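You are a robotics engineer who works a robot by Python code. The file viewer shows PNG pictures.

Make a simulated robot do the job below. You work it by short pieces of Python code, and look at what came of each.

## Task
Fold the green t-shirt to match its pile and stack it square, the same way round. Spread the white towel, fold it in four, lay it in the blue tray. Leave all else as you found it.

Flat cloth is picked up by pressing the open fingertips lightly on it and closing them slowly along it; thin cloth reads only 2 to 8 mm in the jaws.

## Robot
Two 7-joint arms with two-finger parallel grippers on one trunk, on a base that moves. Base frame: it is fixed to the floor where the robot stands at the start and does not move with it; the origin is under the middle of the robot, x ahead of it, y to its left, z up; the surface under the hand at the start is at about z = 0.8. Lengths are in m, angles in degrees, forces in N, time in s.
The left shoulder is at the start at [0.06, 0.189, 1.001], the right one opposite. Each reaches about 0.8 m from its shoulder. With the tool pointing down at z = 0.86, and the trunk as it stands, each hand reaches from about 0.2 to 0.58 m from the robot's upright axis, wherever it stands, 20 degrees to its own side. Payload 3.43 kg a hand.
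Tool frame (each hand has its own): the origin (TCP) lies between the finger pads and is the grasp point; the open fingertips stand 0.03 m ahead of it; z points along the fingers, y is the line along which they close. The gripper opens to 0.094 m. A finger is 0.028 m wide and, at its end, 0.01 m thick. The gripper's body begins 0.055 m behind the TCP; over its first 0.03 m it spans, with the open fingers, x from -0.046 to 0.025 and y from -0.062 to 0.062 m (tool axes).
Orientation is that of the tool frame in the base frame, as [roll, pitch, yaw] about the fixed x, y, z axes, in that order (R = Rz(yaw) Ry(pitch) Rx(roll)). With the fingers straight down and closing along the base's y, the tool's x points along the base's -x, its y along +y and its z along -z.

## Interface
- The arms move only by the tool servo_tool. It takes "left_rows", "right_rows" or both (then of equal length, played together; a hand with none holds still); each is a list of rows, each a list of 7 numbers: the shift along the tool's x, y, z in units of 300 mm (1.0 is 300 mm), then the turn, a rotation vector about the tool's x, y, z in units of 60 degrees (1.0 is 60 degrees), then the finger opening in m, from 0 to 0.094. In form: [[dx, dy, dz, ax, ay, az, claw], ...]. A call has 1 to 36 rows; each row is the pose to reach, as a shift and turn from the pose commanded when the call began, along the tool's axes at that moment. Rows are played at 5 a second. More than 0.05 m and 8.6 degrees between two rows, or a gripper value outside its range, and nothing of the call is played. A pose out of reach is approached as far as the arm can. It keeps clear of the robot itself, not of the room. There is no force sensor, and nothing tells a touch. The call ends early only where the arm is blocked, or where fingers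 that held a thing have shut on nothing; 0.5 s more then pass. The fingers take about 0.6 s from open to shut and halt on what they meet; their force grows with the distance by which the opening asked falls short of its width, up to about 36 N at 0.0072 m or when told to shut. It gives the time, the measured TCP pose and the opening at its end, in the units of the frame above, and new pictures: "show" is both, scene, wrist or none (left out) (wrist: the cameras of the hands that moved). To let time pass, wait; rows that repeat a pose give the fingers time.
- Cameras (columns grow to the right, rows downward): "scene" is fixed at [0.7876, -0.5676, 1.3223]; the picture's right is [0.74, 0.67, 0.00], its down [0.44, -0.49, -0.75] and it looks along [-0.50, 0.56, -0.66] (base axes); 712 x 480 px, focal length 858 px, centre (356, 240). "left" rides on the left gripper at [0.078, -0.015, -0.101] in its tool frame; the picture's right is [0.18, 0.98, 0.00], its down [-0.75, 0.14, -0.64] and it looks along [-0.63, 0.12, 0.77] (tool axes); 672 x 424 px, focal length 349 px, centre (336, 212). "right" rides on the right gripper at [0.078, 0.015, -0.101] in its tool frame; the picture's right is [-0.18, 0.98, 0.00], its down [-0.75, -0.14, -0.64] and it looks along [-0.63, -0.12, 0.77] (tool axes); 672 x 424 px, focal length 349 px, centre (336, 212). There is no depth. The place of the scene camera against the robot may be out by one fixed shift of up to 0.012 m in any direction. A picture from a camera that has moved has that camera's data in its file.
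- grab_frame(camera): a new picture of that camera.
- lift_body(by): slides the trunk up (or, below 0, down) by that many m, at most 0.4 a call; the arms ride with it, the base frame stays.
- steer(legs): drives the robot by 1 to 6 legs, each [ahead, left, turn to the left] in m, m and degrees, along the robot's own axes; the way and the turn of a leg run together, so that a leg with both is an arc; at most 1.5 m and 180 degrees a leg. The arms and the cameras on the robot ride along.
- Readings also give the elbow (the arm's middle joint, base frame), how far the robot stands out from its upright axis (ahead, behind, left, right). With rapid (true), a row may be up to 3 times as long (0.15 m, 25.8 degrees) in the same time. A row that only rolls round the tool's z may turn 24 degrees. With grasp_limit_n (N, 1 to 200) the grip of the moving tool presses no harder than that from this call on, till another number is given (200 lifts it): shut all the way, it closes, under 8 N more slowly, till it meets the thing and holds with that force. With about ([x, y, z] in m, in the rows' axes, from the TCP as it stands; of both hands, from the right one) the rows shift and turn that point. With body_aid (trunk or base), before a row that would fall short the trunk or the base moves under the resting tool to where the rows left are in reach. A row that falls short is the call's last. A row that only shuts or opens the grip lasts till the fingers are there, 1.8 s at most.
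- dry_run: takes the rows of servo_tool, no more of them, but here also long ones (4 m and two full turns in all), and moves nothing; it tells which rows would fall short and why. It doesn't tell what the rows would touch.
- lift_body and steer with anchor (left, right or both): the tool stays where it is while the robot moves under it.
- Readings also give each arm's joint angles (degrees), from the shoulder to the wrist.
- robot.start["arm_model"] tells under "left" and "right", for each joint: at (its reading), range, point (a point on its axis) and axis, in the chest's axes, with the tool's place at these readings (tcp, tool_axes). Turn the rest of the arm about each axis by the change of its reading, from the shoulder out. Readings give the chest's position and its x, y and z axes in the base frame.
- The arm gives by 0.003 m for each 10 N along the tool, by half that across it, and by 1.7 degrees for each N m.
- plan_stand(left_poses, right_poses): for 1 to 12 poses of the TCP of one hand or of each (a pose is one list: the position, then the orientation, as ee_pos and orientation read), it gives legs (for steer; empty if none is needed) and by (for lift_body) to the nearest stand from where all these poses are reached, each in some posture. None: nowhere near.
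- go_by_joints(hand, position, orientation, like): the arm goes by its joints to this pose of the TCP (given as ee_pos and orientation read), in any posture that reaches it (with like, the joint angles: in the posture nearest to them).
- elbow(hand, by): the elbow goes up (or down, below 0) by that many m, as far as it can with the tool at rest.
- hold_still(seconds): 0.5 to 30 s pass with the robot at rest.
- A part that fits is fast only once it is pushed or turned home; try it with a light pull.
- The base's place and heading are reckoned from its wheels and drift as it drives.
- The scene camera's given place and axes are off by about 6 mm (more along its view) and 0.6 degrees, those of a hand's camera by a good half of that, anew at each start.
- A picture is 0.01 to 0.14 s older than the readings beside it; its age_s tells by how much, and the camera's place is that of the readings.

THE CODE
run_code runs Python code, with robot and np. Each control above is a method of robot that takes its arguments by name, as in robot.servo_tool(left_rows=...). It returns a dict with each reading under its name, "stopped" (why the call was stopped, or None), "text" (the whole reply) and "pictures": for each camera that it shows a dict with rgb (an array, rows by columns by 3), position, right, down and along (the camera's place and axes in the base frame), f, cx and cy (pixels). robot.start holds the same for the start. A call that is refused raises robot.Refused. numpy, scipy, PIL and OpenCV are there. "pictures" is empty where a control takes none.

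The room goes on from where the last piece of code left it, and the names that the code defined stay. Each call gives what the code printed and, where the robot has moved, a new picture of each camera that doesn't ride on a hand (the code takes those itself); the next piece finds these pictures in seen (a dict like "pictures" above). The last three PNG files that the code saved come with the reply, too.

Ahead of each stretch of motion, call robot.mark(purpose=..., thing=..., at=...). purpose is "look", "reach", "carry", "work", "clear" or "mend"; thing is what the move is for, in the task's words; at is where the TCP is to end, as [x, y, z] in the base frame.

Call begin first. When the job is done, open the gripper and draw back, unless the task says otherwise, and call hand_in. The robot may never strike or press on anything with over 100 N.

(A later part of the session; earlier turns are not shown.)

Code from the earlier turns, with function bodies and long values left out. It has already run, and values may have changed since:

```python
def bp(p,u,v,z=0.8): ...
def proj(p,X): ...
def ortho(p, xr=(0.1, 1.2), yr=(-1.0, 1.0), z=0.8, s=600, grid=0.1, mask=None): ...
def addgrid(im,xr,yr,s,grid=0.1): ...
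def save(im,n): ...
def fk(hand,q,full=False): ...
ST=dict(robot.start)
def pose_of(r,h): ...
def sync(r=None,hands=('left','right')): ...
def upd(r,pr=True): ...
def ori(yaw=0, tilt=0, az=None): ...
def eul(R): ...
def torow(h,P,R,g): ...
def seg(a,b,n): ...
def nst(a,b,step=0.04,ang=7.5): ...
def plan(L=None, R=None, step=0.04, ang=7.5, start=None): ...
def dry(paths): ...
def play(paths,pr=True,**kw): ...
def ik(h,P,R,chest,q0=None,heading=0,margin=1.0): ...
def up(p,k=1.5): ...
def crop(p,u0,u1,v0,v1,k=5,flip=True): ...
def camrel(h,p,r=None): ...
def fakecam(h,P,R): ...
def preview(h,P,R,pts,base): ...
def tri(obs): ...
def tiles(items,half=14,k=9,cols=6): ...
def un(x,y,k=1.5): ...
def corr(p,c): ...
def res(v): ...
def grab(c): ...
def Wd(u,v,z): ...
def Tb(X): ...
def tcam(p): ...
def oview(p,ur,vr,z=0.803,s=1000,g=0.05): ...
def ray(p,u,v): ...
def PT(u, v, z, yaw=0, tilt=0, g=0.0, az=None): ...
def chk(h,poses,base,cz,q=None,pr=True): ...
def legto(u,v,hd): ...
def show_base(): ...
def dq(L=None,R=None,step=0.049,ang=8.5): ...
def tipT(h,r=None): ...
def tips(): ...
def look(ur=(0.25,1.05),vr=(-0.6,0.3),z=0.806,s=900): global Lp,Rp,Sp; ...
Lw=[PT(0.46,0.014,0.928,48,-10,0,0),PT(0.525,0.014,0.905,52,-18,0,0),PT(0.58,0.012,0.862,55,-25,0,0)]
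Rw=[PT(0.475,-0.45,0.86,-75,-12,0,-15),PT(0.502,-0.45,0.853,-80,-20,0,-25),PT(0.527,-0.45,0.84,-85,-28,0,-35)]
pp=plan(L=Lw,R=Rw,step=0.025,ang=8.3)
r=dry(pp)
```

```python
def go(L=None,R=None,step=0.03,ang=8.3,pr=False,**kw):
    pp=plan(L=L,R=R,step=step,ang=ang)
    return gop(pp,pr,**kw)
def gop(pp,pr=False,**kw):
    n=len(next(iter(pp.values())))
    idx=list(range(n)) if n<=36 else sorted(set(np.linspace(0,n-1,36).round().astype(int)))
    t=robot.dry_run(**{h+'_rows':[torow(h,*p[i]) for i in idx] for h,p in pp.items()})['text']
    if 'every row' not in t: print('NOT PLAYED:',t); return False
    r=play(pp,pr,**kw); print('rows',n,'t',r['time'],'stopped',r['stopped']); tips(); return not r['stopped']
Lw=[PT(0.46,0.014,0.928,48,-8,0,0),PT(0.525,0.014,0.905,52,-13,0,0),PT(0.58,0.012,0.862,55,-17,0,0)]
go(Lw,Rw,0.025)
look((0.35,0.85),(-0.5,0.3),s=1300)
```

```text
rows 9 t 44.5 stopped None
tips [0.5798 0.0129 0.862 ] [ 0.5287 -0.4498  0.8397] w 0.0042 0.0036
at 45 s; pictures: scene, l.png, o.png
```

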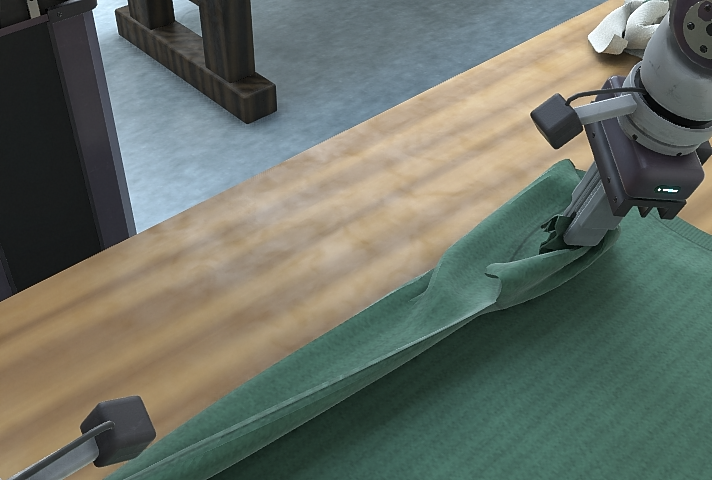

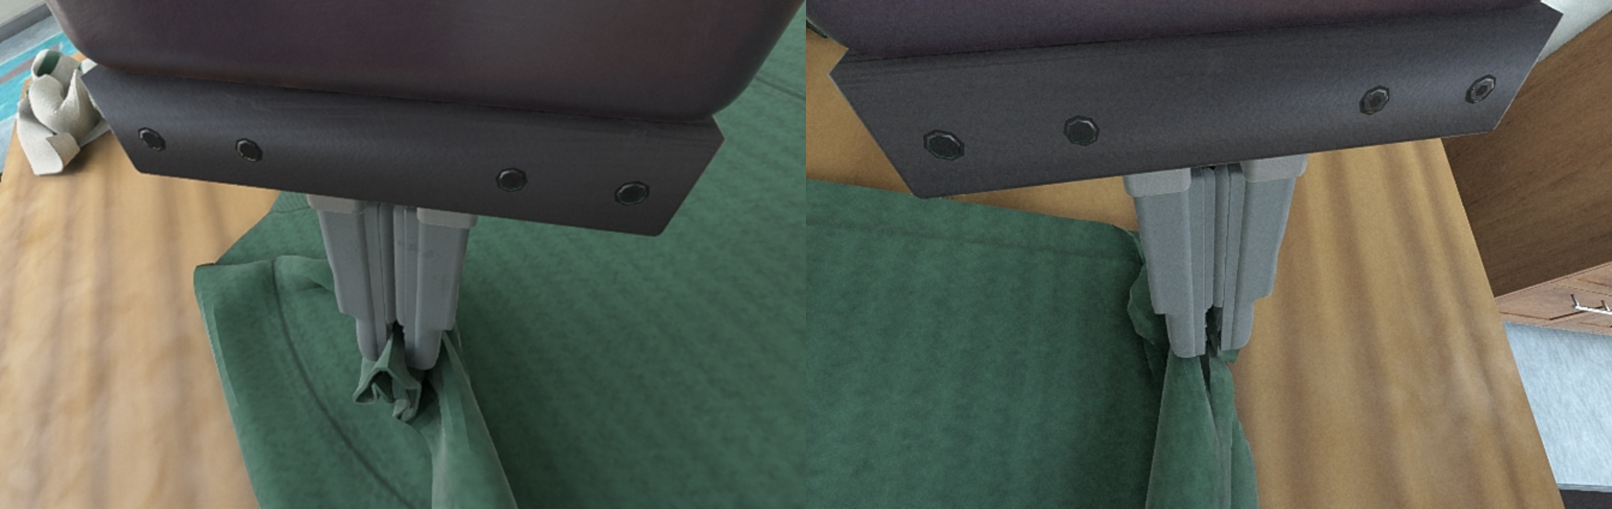

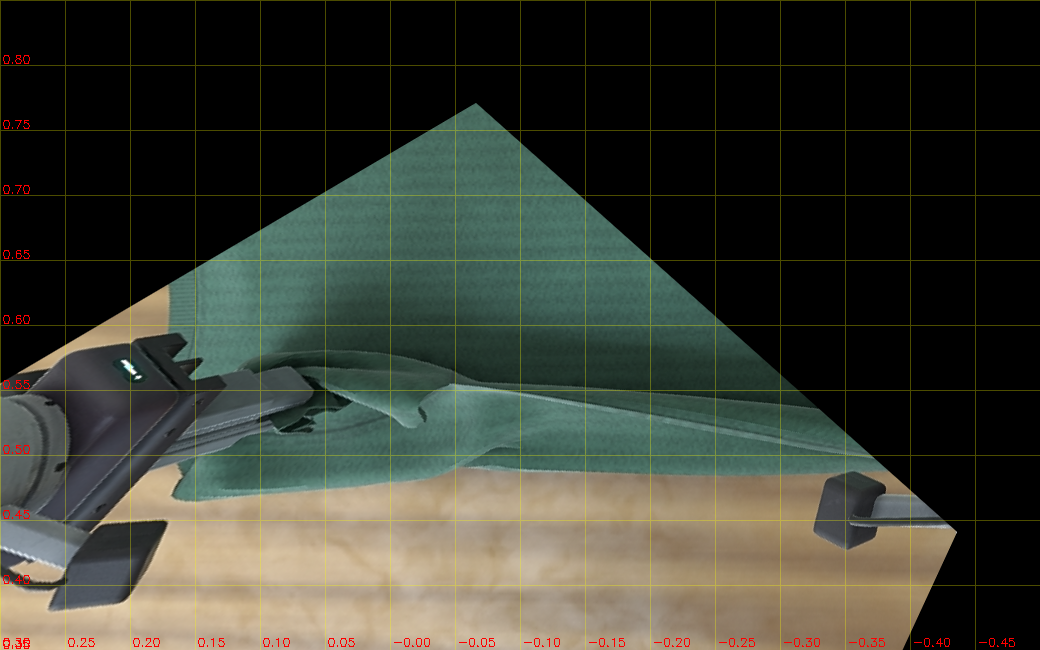

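```python
save(np.hstack([oview(Lp,(0.35,0.95),(-0.25,0.35),0.806,1300),oview(Rp,(0.35,0.95),(-0.75,-0.15),0.806,1300)]),'o.png')
save(crop(Rp,200,480,150,424,4),'r.png');save(crop(Sp,400,712,130,360,4,False),'s.png')
```

```text
at 45 s; pictures: o.png, r.png, s.png
```

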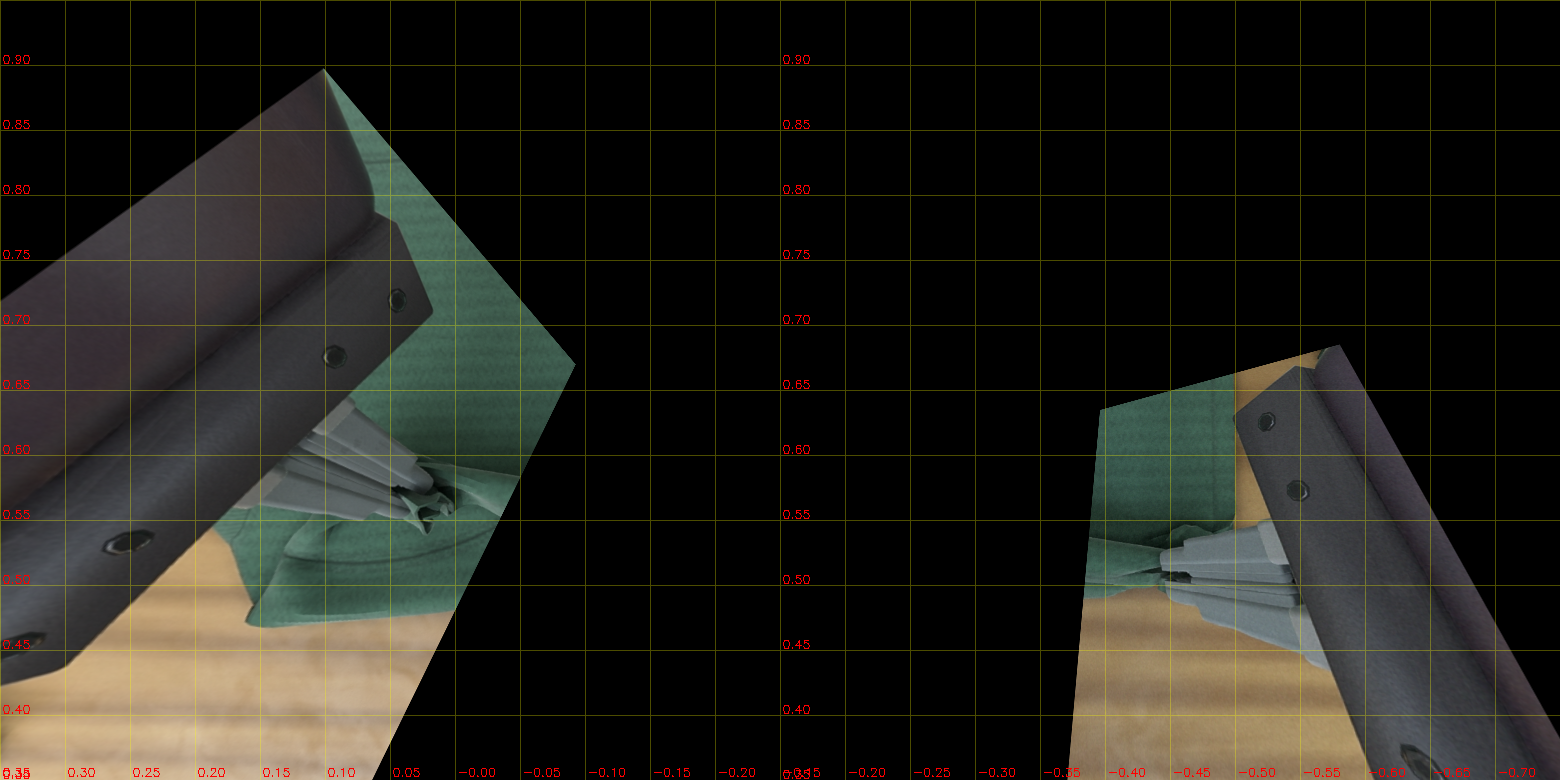

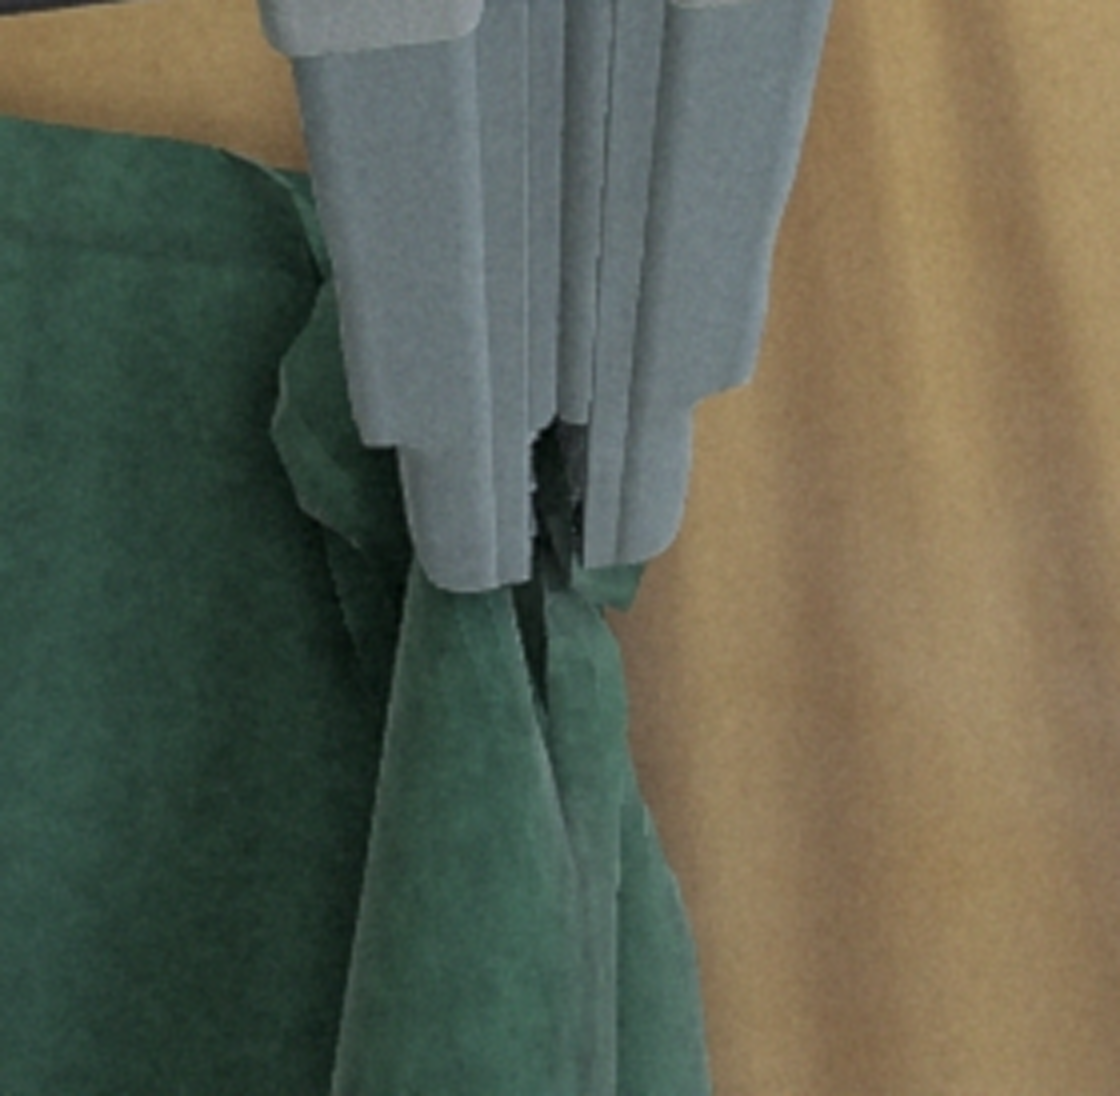

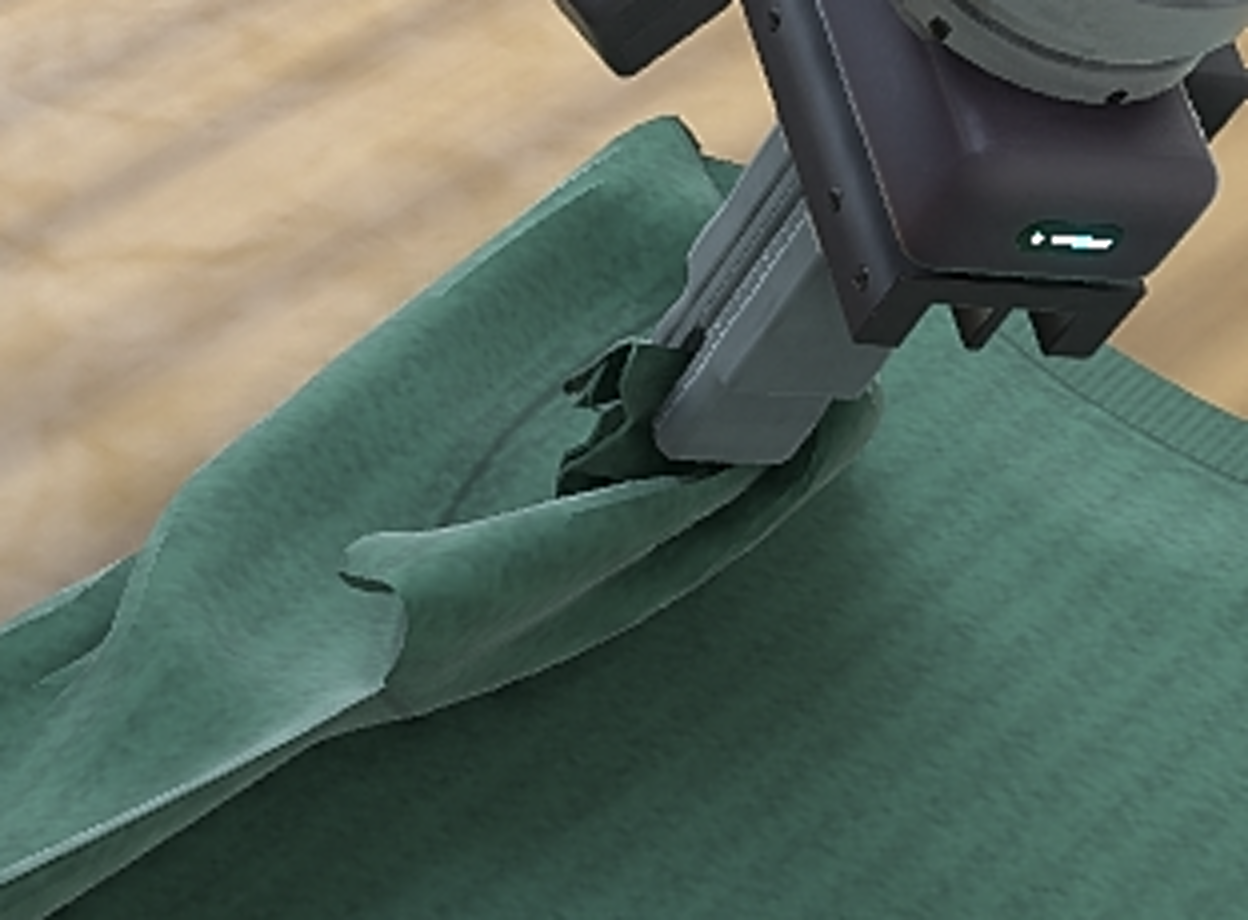

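```python
go([PT(0.622,0.014,0.856,55,-10,0,0)],[PT(0.55,-0.462,0.838,-85,-28,0,-35)],0.015)
Sq=grab('scene');save(oview(Sq,(0.35,0.85),(-0.5,0.3),0.808,1300),'o0.png')
robot.mark(purpose='clear',thing='green t-shirt',at=[float(x) for x in PT(0.6,0.02,0.97)[0]])
go([PT(0.627,0.014,0.856,55,-9,0.03,0),PT(0.637,0.014,0.86,55,-7,0.056,0),PT(0.64,0.016,0.90,45,0,0.056,0),PT(0.60,0.02,0.99,15,0,0.056,0)],
   [PT(0.555,-0.464,0.838,-85,-28,0.03,-35),PT(0.565,-0.468,0.842,-85,-26,0.056,-35),PT(0.57,-0.47,0.885,-72,-15,0.056,-35),PT(0.55,-0.45,0.98,-30,0,0.056,-35)],0.04)
look((0.35,0.85),(-0.55,0.3),s=1300)
```

```text
rows 3 t 46.4 stopped None
tips [0.6211 0.0142 0.8569] [ 0.55   -0.4609  0.8376] w 0.0042 0.0036
NOT PLAYED: right hand would fall short: row 1 (row 1: joint 6 at its end (1 is at the shoulder); short by 0.008 m and 1.0 degrees; another posture of the arm reaches the last pose; with body_aid the robot looks for a place from which the rows are in reach)
at 47 s; pictures: scene, o0.png, l.png, o.png
```

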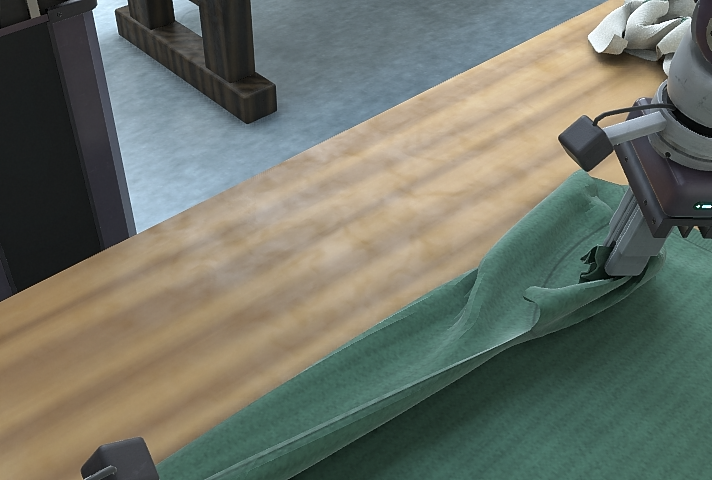

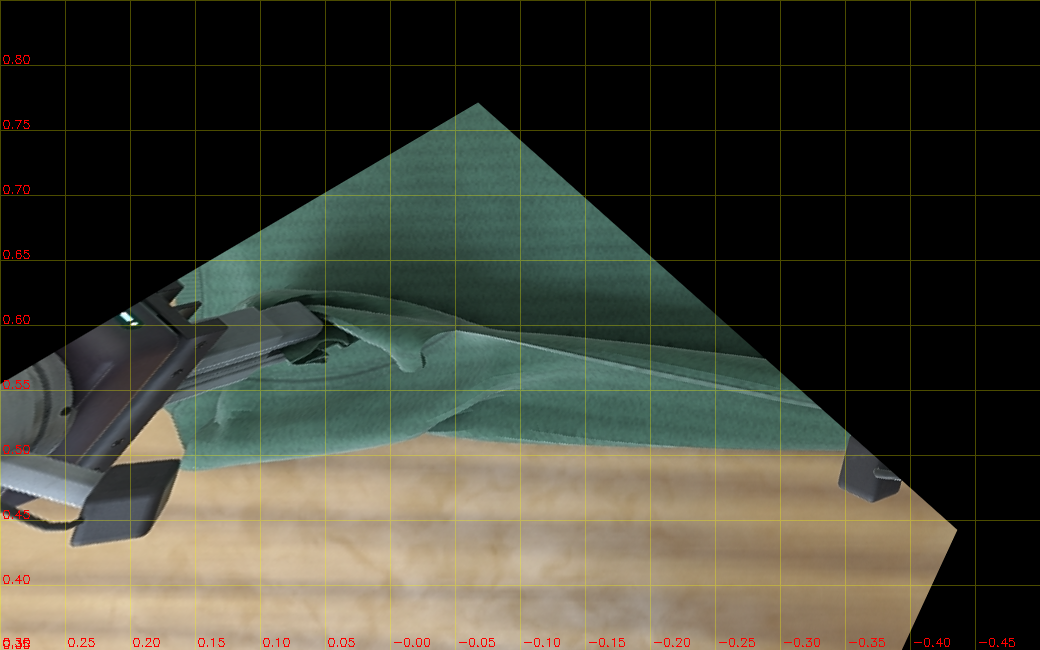

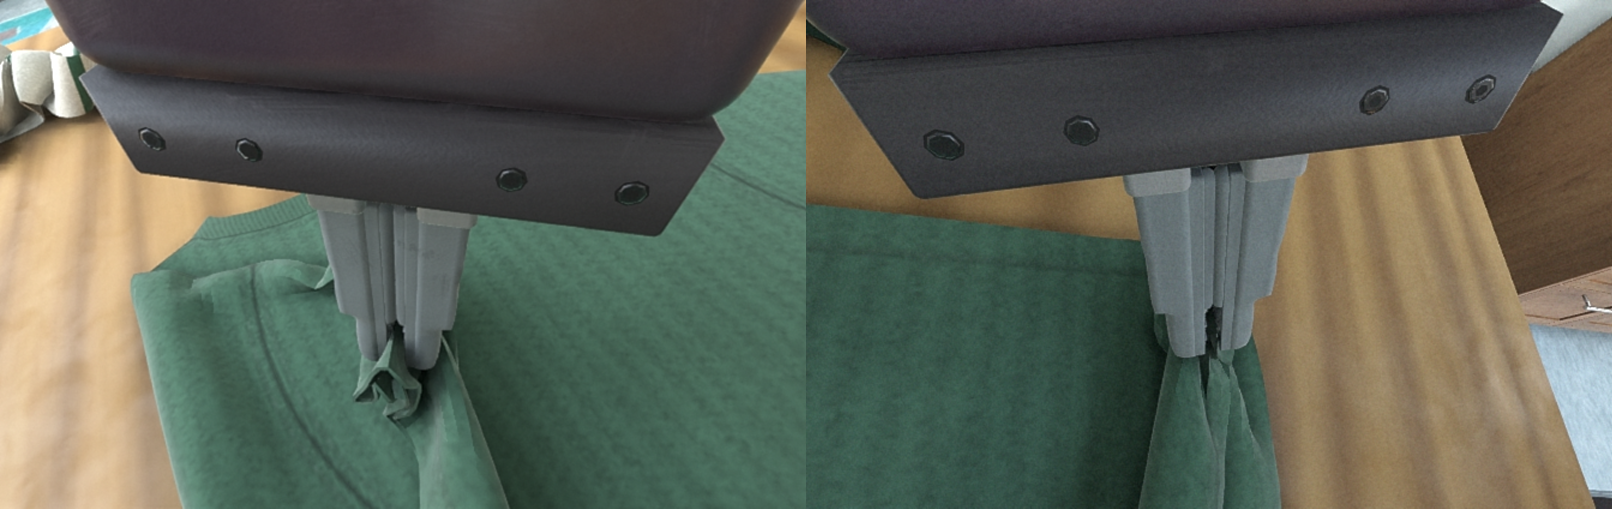

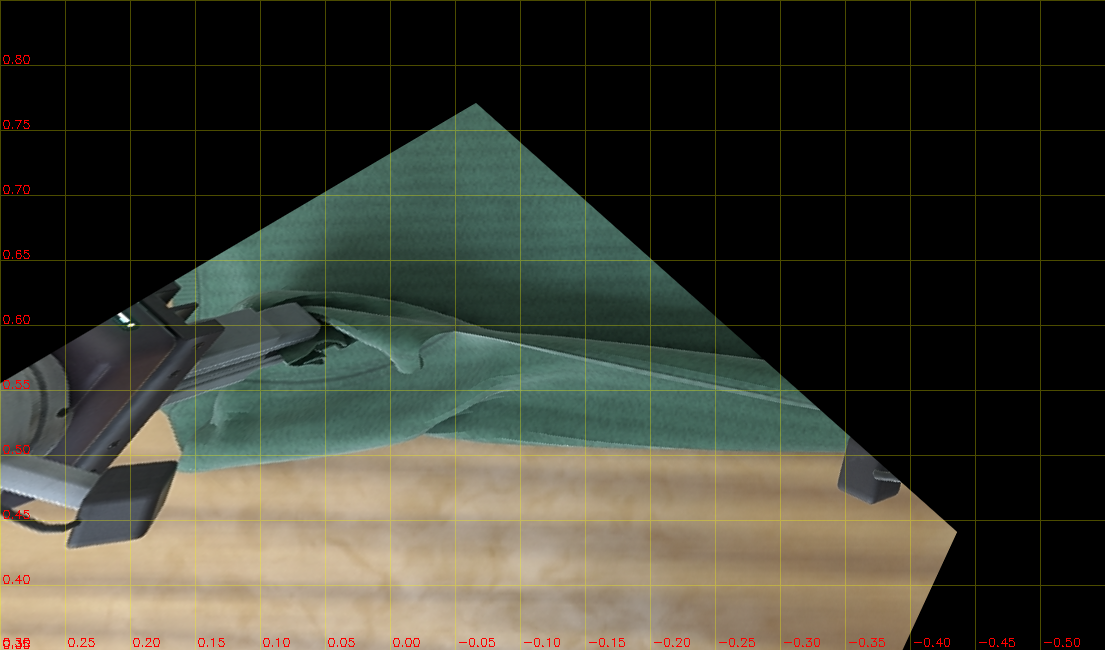

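```python
go([PT(0.627,0.014,0.856,55,-9,0.03,0),PT(0.637,0.014,0.86,55,-7,0.056,0),PT(0.64,0.016,0.90,45,0,0.056,0),PT(0.60,0.02,0.99,15,0,0.056,0)],
   [PT(0.553,-0.463,0.838,-85,-25,0.03,-35),PT(0.563,-0.467,0.842,-85,-21,0.056,-35),PT(0.568,-0.47,0.885,-72,-10,0.056,-35),PT(0.54,-0.45,0.98,-30,0,0.056,-35)],0.04)
look((0.35,0.85),(-0.55,0.3),s=1300)
```

```text
rows 11 t 50.4 stopped None
tips [0.5989 0.0209 0.9907] [ 0.5414 -0.4501  0.9801] w 0.0562 0.0556
at 50 s; pictures: scene, l.png, o.png
```

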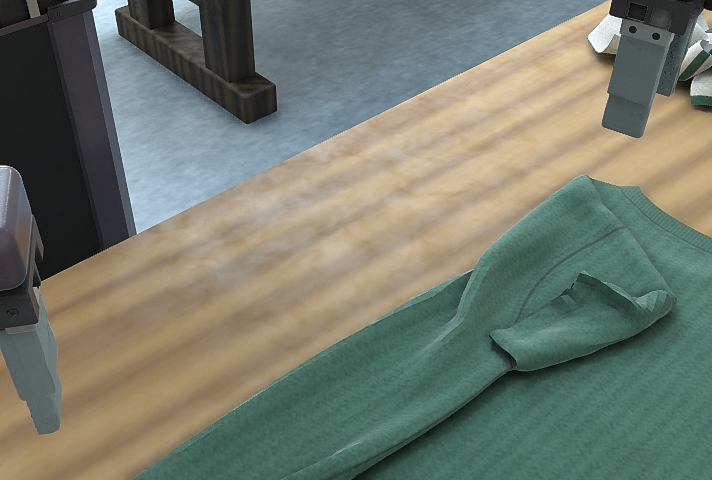

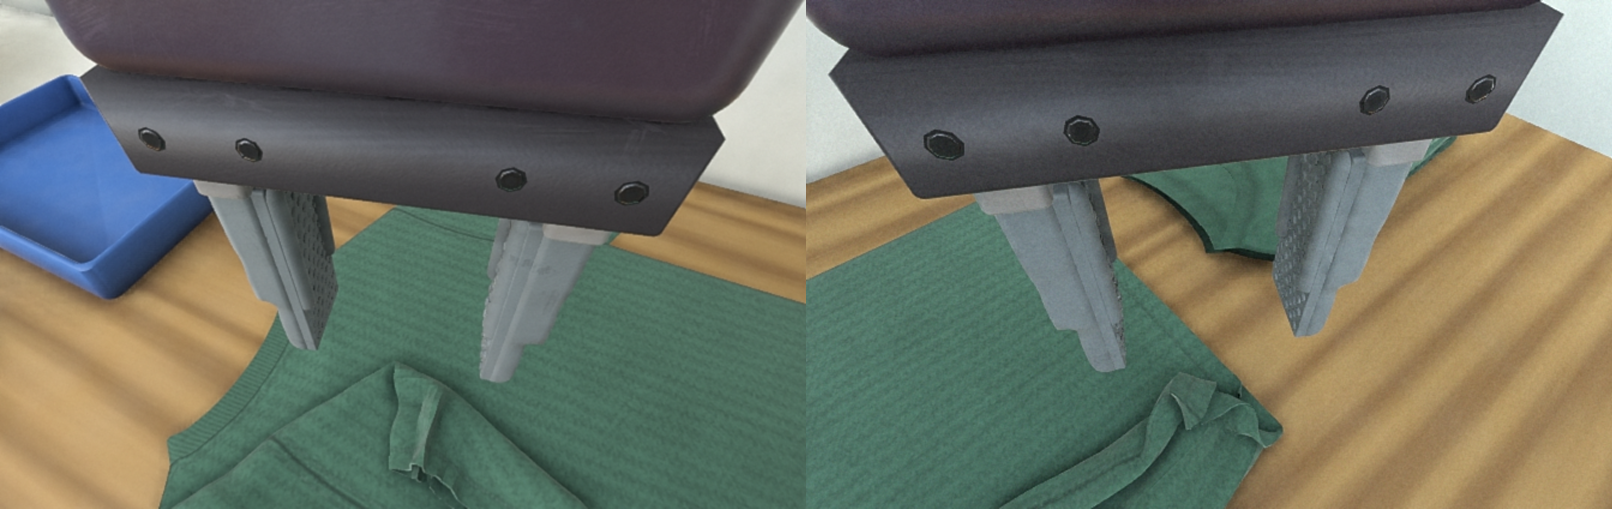

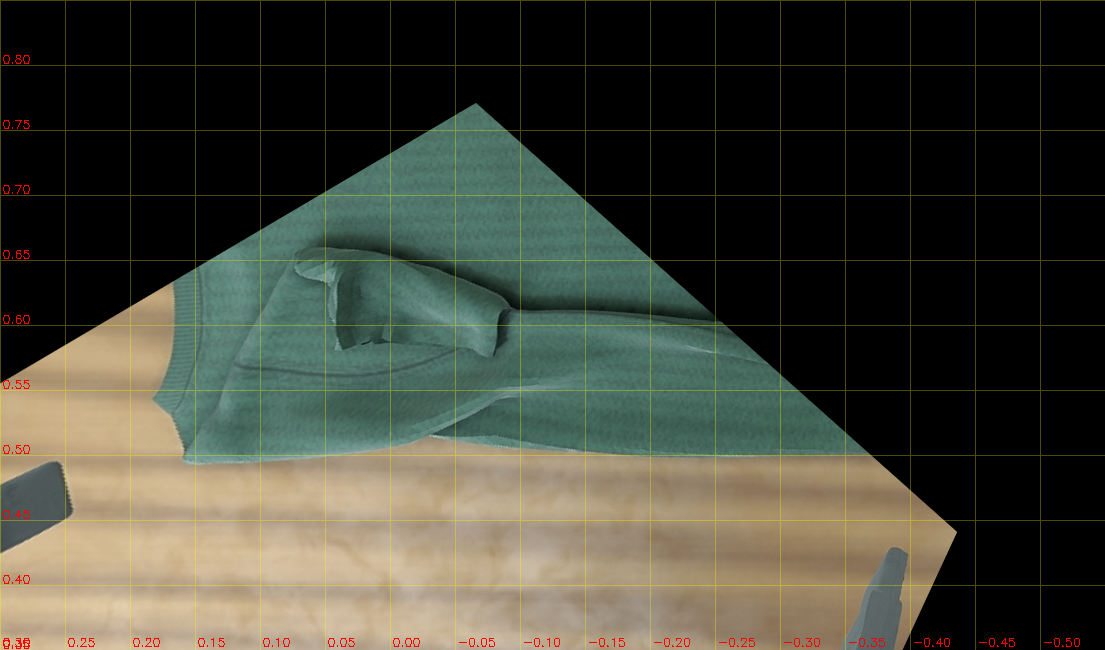

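```python
save(np.hstack([oview(Lp,(0.45,1.05),(-0.3,0.3),0.805,1300),oview(Rp,(0.45,1.05),(-0.75,-0.15),0.805,1300)]),'o.png')
save(crop(Rp,150,430,280,424,5),'r.png');save(crop(Sp,420,712,160,400,4,False),'s.png')
```

```text
at 50 s; pictures: o.png, r.png, s.png
```

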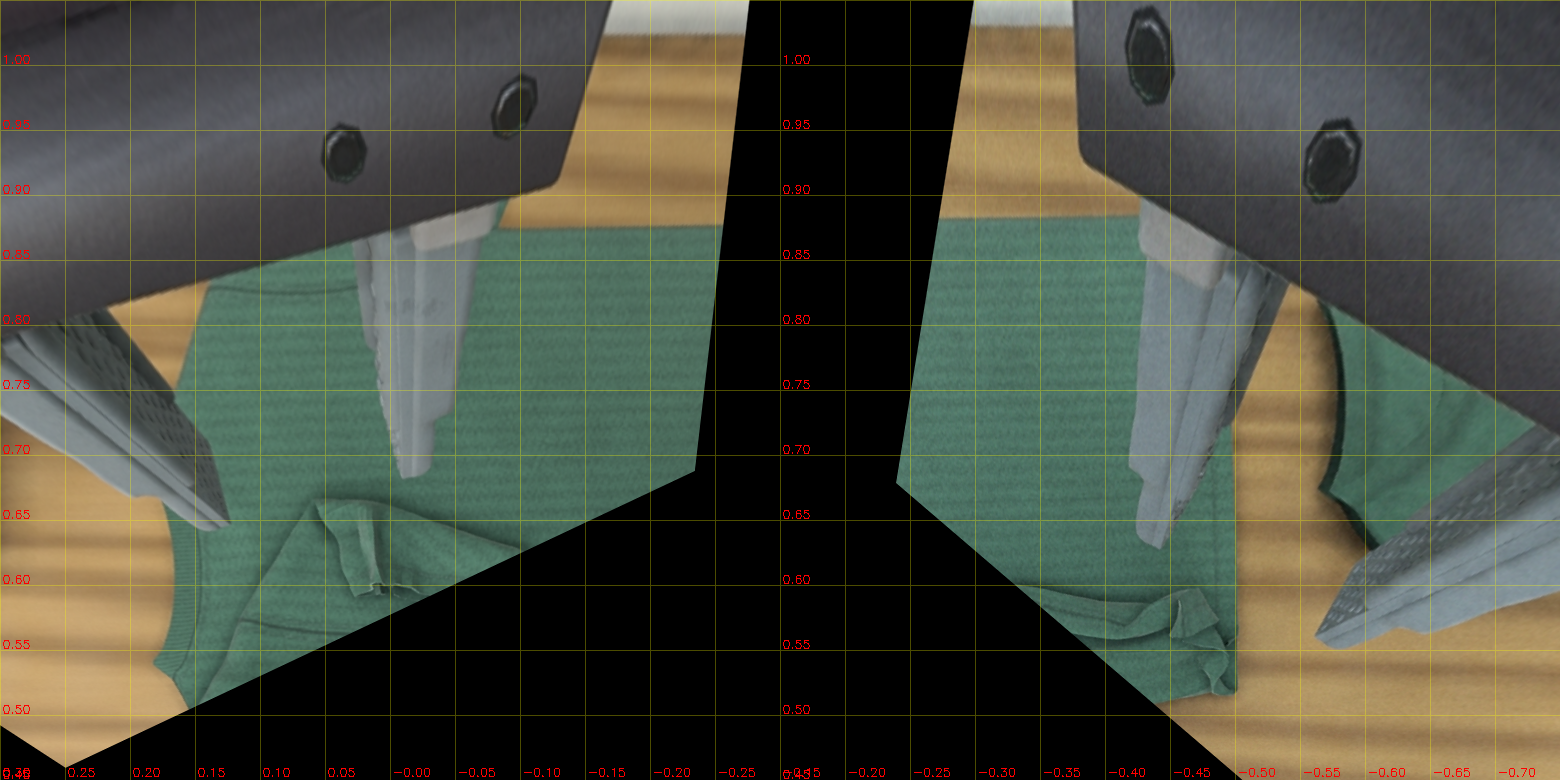

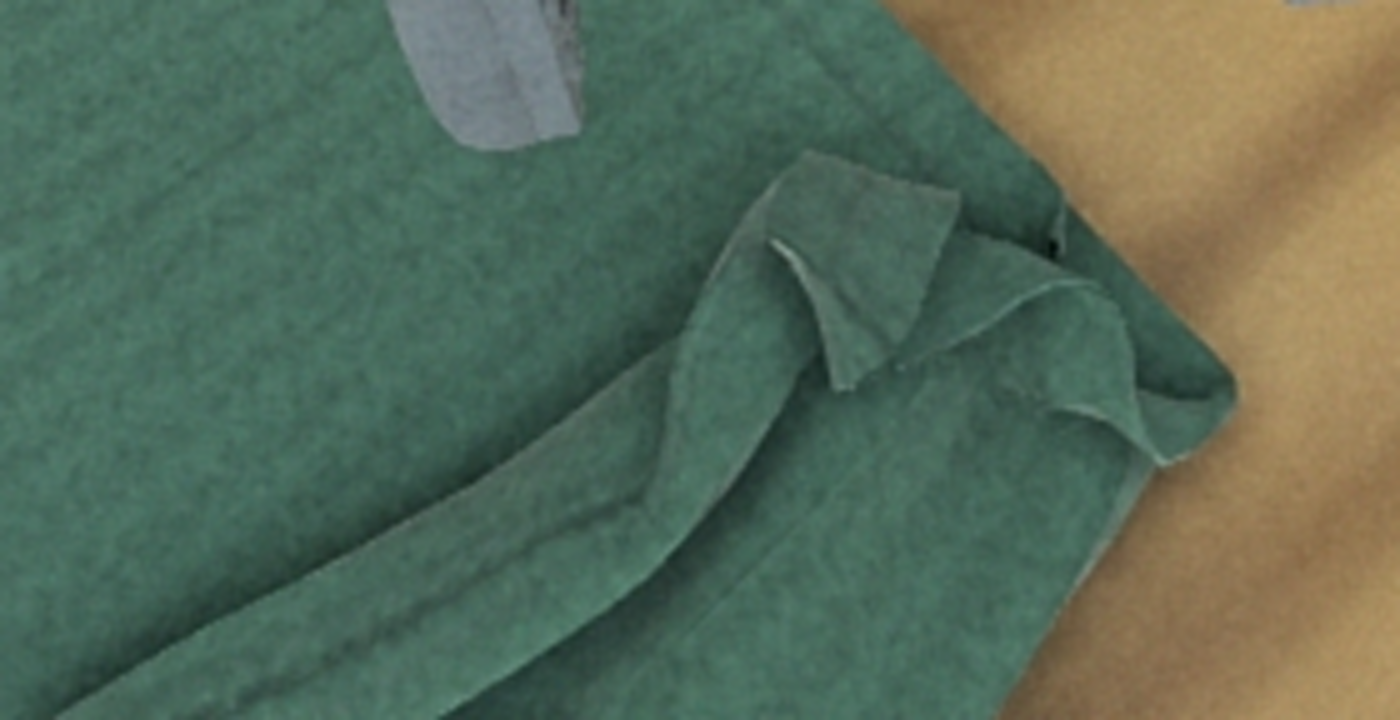

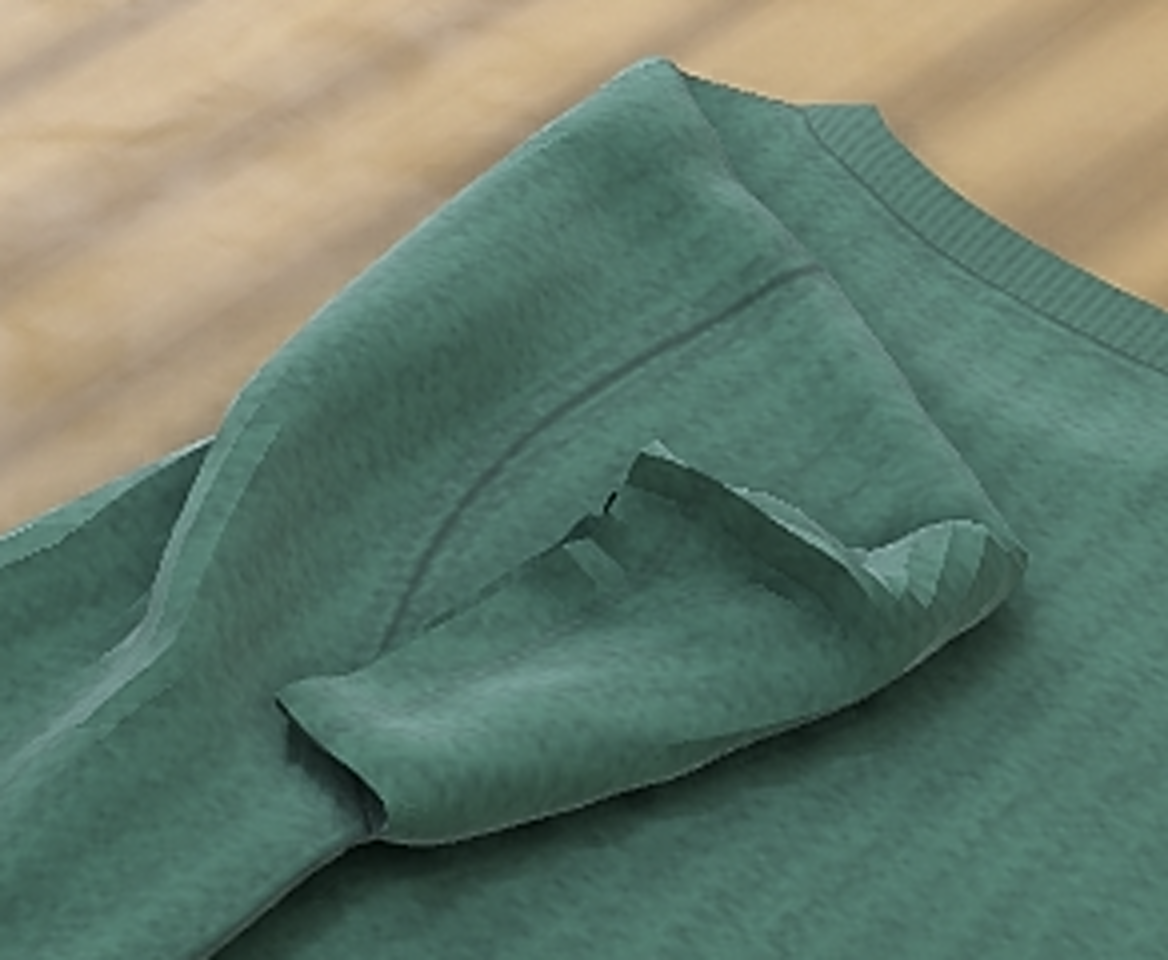

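```python
O=[('seam',(625.5,227),un(273,437,1.2)),('tip',(583.8,270.8),un(390,469,1.2)),('loop',(676.8,299),un(394,365,1.2)),('collar',(639,186),un(167,440,1.2))]
for n,a,b in O:
    X,e=tri([(Sp,*a),(Lp,*b)]);print(n,Tb(X),e)
save(tiles([(n,Sp,*a) for n,a,b in O]+[(n,Lp,*b) for n,a,b in O],cols=4),'c.png')
```

```text
seam [0.5739 0.1116 0.8117] [array([-1.6,  0.3]), array([0.3, 1.8])]
tip [0.589 0.025 0.821] [array([-1.5,  0.1]), array([0.3, 1.7])]
loop [0.6593 0.0568 0.8176] [array([-3.4,  0.7]), array([0.8, 2.9])]
collar [0.5406 0.1852 0.8025] [array([-2.3,  0.6]), array([0.3, 2.7])]
at 50 s; pictures: c.png
```

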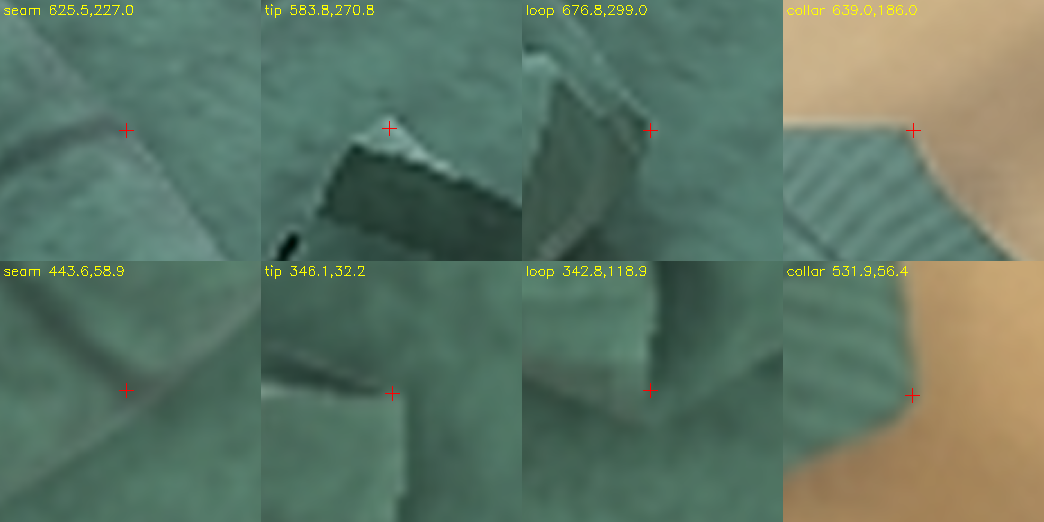

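```python
robot.mark(purpose='work',thing='green t-shirt: brush the curled sleeve end and hem corner flat',at=[float(x) for x in PT(0.75,-0.05,0.84,-18,15)[0]])
Lw=[PT(0.552,0.006,0.85,-15,0,0.05),PT(0.56,0.003,0.812,-15,0,0.05),PT(0.65,-0.018,0.812,-15,8,0.05),PT(0.735,-0.038,0.811,-15,18,0.05),PT(0.745,-0.04,0.86,-15,20,0.05),PT(0.70,-0.02,0.97,-10,15,0.056)]
Rw=[PT(0.528,-0.432,0.85,-12,0,0.05),PT(0.535,-0.434,0.813,-12,0,0.05),PT(0.59,-0.445,0.813,-12,0,0.05),PT(0.645,-0.456,0.812,-12,0,0.05),PT(0.655,-0.456,0.86,-12,5,0.05),PT(0.63,-0.45,0.97,-5,5,0.056)]
go(Lw,Rw,[0.045,0.02,0.025,0.025,0.03,0.045])
look((0.35,0.85),(-0.55,0.3),s=1300)
```

```text
rows 19 t 55.2 stopped None
tips [ 0.6983 -0.0189  0.9713] [ 0.631  -0.4498  0.9707] w 0.0572 0.0556
at 55 s; pictures: scene, l.png, o.png
```

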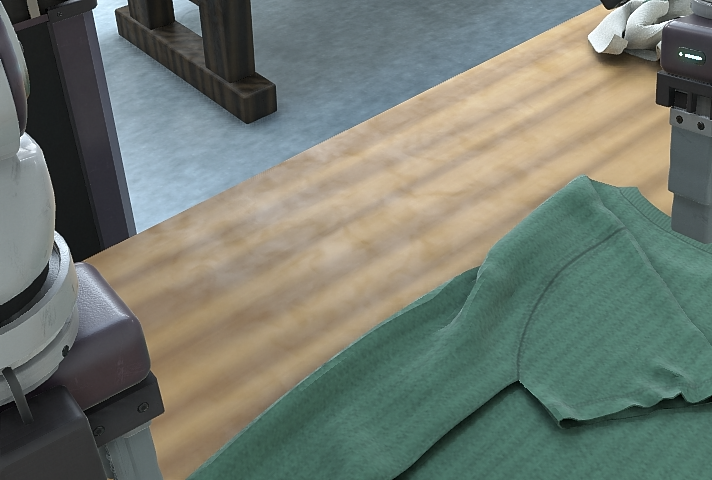

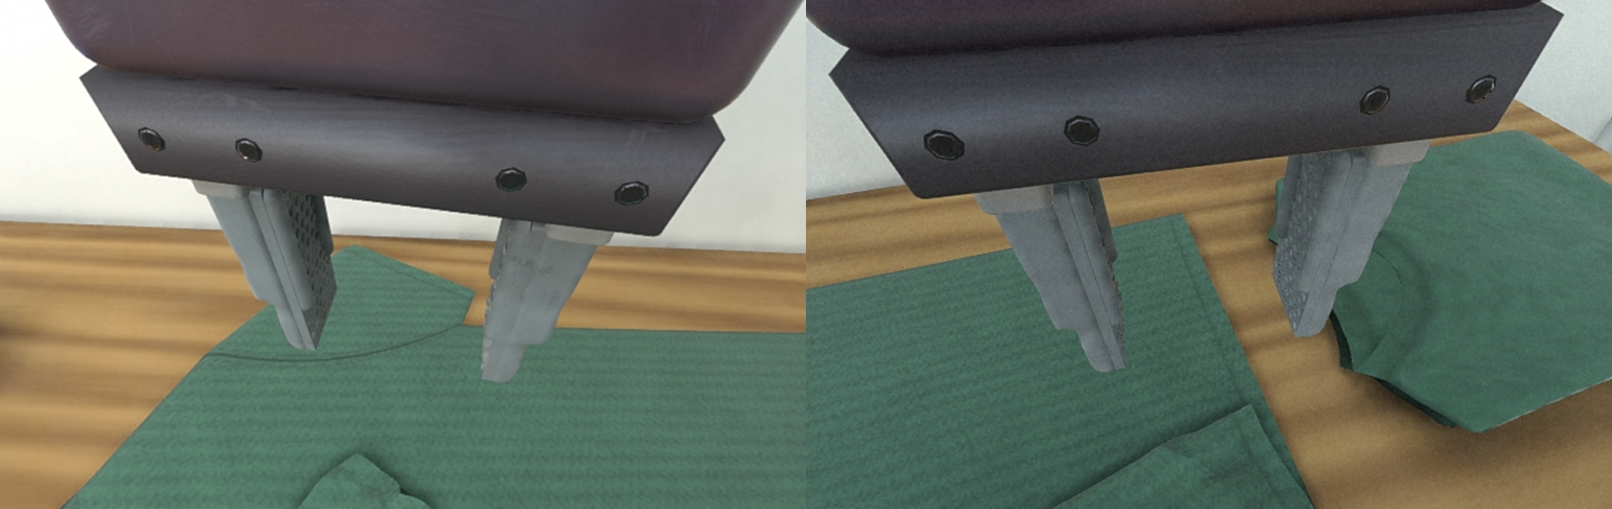

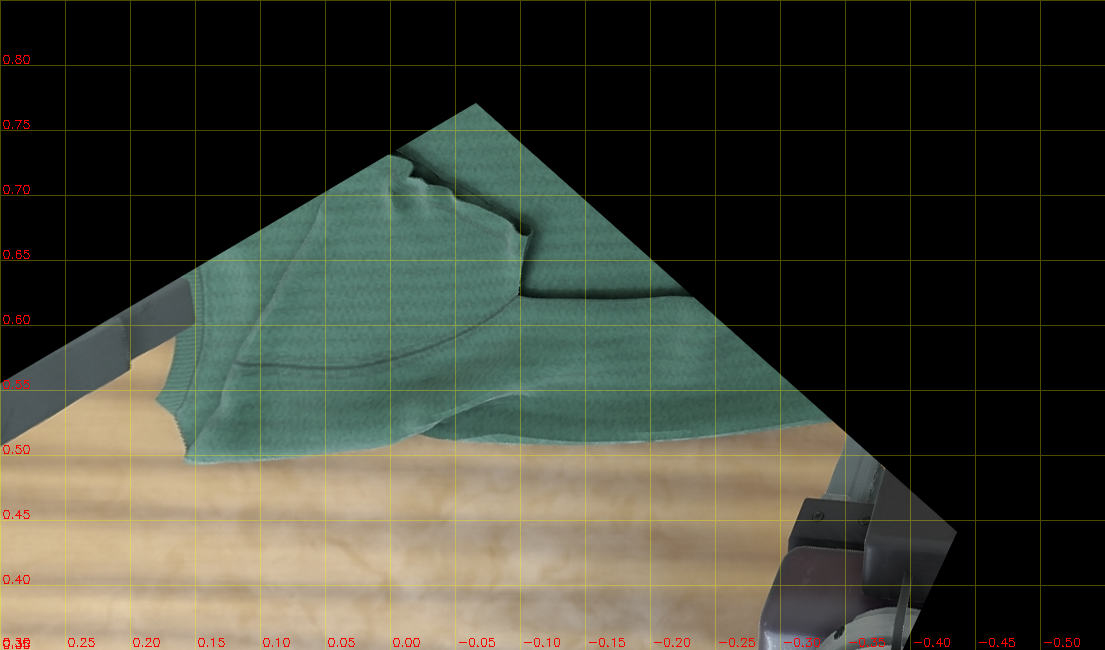

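```python
save(np.hstack([oview(Lp,(0.5,1.08),(-0.3,0.3),0.803,1300),oview(Rp,(0.5,1.08),(-0.8,-0.2),0.803,1300)]),'o.png')
LpA,RpA,SpA=Lp,Rp,Sp
for n,p,x,y,z in [('slvF1',Lp,355,244,.803),('slvF2',Lp,475,292,.803),('pitF',Lp,464,324,.803),('shF',Lp,205,355,.803),('tipN',Lp,358,453,.81),('hemF',Rp,1181-806,213,.803),('hemN',Rp,1250-806,404,.81)]:
    print(n,Tb(bp(p,*un(x,y,1.2),z)))
```

```text
slvF1 [1.0056 0.0308 0.803 ]
slvF2 [ 0.9252 -0.1027  0.803 ]
pitF [ 0.8773 -0.0855  0.803 ]
shF [0.8288 0.1409 0.803 ]
tipN [0.743  0.0035 0.81  ]
hemF [ 0.8866 -0.4916  0.803 ]
hemN [ 0.6633 -0.4888  0.81  ]
at 55 s; pictures: o.png
```

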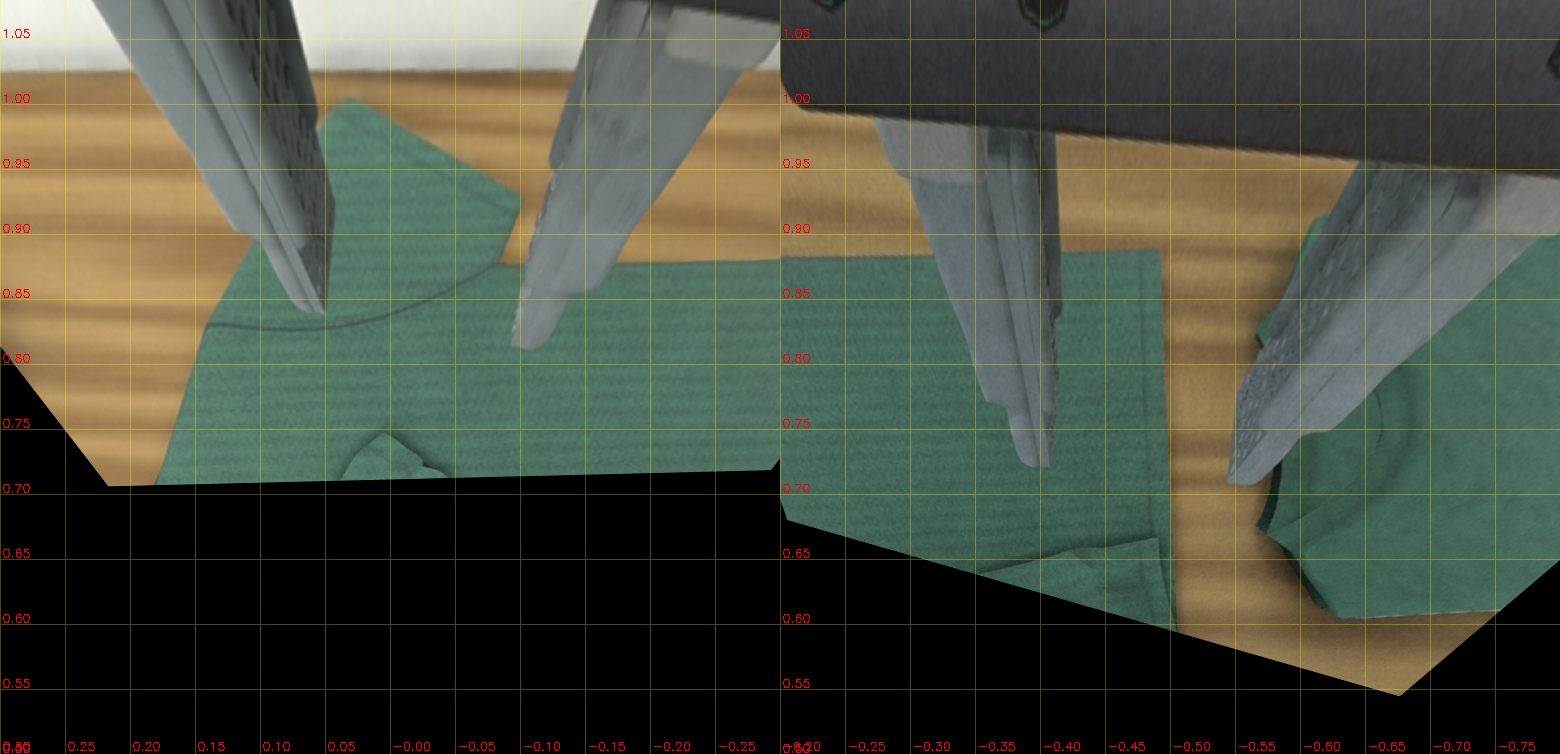

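```python
for u0,cz in [(0.28,1.15),(0.28,1.10),(0.27,1.13)]:
  print(u0,cz)
  for tl in (15,22,30):
    chk('left',[PT(0.967,0.008,0.8,-32,tl)],(u0,-0.219,0),cz)
  for tl in (0,10):
    chk('right',[PT(0.873,-0.452,0.8,0,tl)],(u0,-0.219,0),cz)
u0,cz=0.28,1.13
du=0.111-u0; dz=ST['chest position'][2]-cz
print(dq(L=[PT(0.967+du,0.008,0.84+dz,-32,27),PT(0.967+du,0.008,0.798+dz,-32,27),PT(0.87+du,0.01,0.91+dz,-25,30),PT(0.65+du,0.01,0.85+dz,-10,30)],R=[PT(0.873+du,-0.452,0.84+dz,0,10),PT(0.873+du,-0.452,0.798+dz,0,10),PT(0.84+du,-0.43,0.86+dz,0,20),PT(0.79+du,-0.43,0.83+dz,0,35)]))
```

```text
0.28 1.15
left [0.96  0.012 0.832] err 0.6 0.3 [  7.  97. -12.  30.  12.  54. -45.]
left [0.957 0.014 0.833] err 0.0 0.0 [  9.  83.   2.  40.  22.  40. -56.]
left [0.954 0.016 0.833] err 0.0 0.0 [ 11.  74.  14.  43.  40.  32. -74.]
right [ 0.873 -0.452  0.83 ] err 0.0 0.0 [ 5. 78. -5. 61.  0. 46. -5.]
right [ 0.868 -0.452  0.832] err 0.0 0.0 [ 5. 69. -1. 76.  2. 26. -7.]
0.28 1.1
left [0.96  0.012 0.832] err 0.0 0.0 [  7.  85.  -7.  37.  12.  54. -45.]
left [0.957 0.014 0.833] err 0.0 0.0 [  9.  74.   3.  46.  22.  41. -55.]
left [0.954 0.016 0.833] err 0.0 0.0 [ 11.  66.  14.  49.  38.  33. -72.]
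right [ 0.873 -0.452  0.83 ] err 0.0 0.0 [ 5. 71. -6. 66.  0. 49. -5.]
right [ 0.868 -0.452  0.832] err 0.0 0.0 [ 5. 63. -2. 80.  2. 30. -7.]
0.27 1.13
left [0.96  0.012 0.832] err 3.1 1.5 [  7.  95. -12.  31.  11.  54. -44.]
left [0.957 0.014 0.833] err 0.0 0.0 [  9.  84.  -1.  38.  20.  44. -53.]
left [0.954 0.016 0.833] err 0.0 0.0 [ 11.  75.  10.  44.  37.  34. -70.]
right [ 0.873 -0.452  0.83 ] err 0.0 0.0 [ 5. 78. -7. 59.  0. 50. -5.]
right [ 0.868 -0.452  0.832] err 0.0 0.0 [ 5. 68. -2. 74.  2. 29. -7.]
right hand would fall short: row 13 (row 13: joint 3 at its end (1 is at the shoulder); short by 0.009 m and 2.0 degrees; another posture of the arm reaches the last pose; with body_aid the robot looks for a place from which the rows are in reach)
at 55 s; pictures: scene
```

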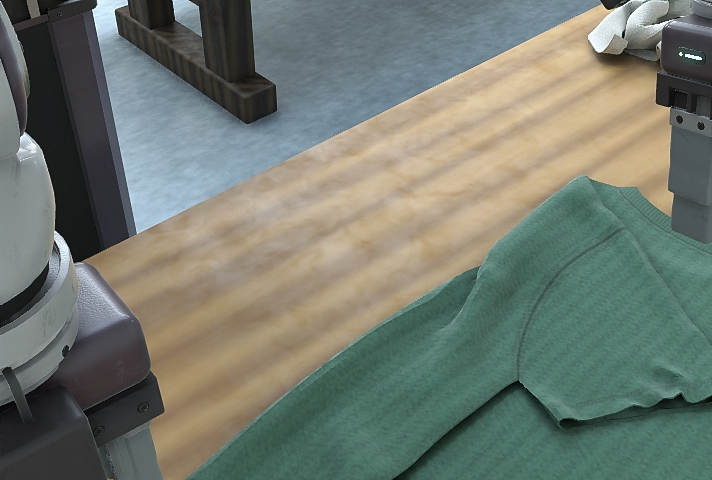

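```python
robot.mark(purpose='reach',thing='green t-shirt: far sleeve and far hem corner',at=[float(x) for x in PT(0.967,0.008,0.8,-32,24)[0]])
r=upd(robot.steer(legs=[[0.168,0,0]]),False);print(r['stopped']);show_base()
r=upd(robot.lift_body(by=-0.11),False); print(r['stopped'],r['chest position']); sync(); tips()
go([PT(0.96,0.008,0.828,-32,24,0.056)],[PT(0.872,-0.452,0.828,0,3,0.056)],0.035)
Lp=grab('left');Rp=grab('right')
save(np.hstack([up(Lp,1.2),up(Rp,1.2)]),'l.png')
save(np.hstack([oview(Lp,(0.82,1.1),(-0.15,0.15),0.803,2200,0.02),oview(Rp,(0.76,1.04),(-0.6,-0.3),0.803,2200,0.02)]),'o.png')
```

```text
None
base in table axes [ 0.281 -0.222  0.   ] 0.10000000000000053
None [0.2584, -0.2509, 1.1703]
tips [ 0.8685 -0.0185  0.8614] [ 0.8008 -0.4497  0.861 ] w 0.0572 0.0556
rows 3 t 60.4 stopped None
tips [0.9591 0.0082 0.8281] [ 0.8713 -0.4512  0.8282] w 0.0572 0.0556
at 60 s; pictures: scene, l.png, o.png
```

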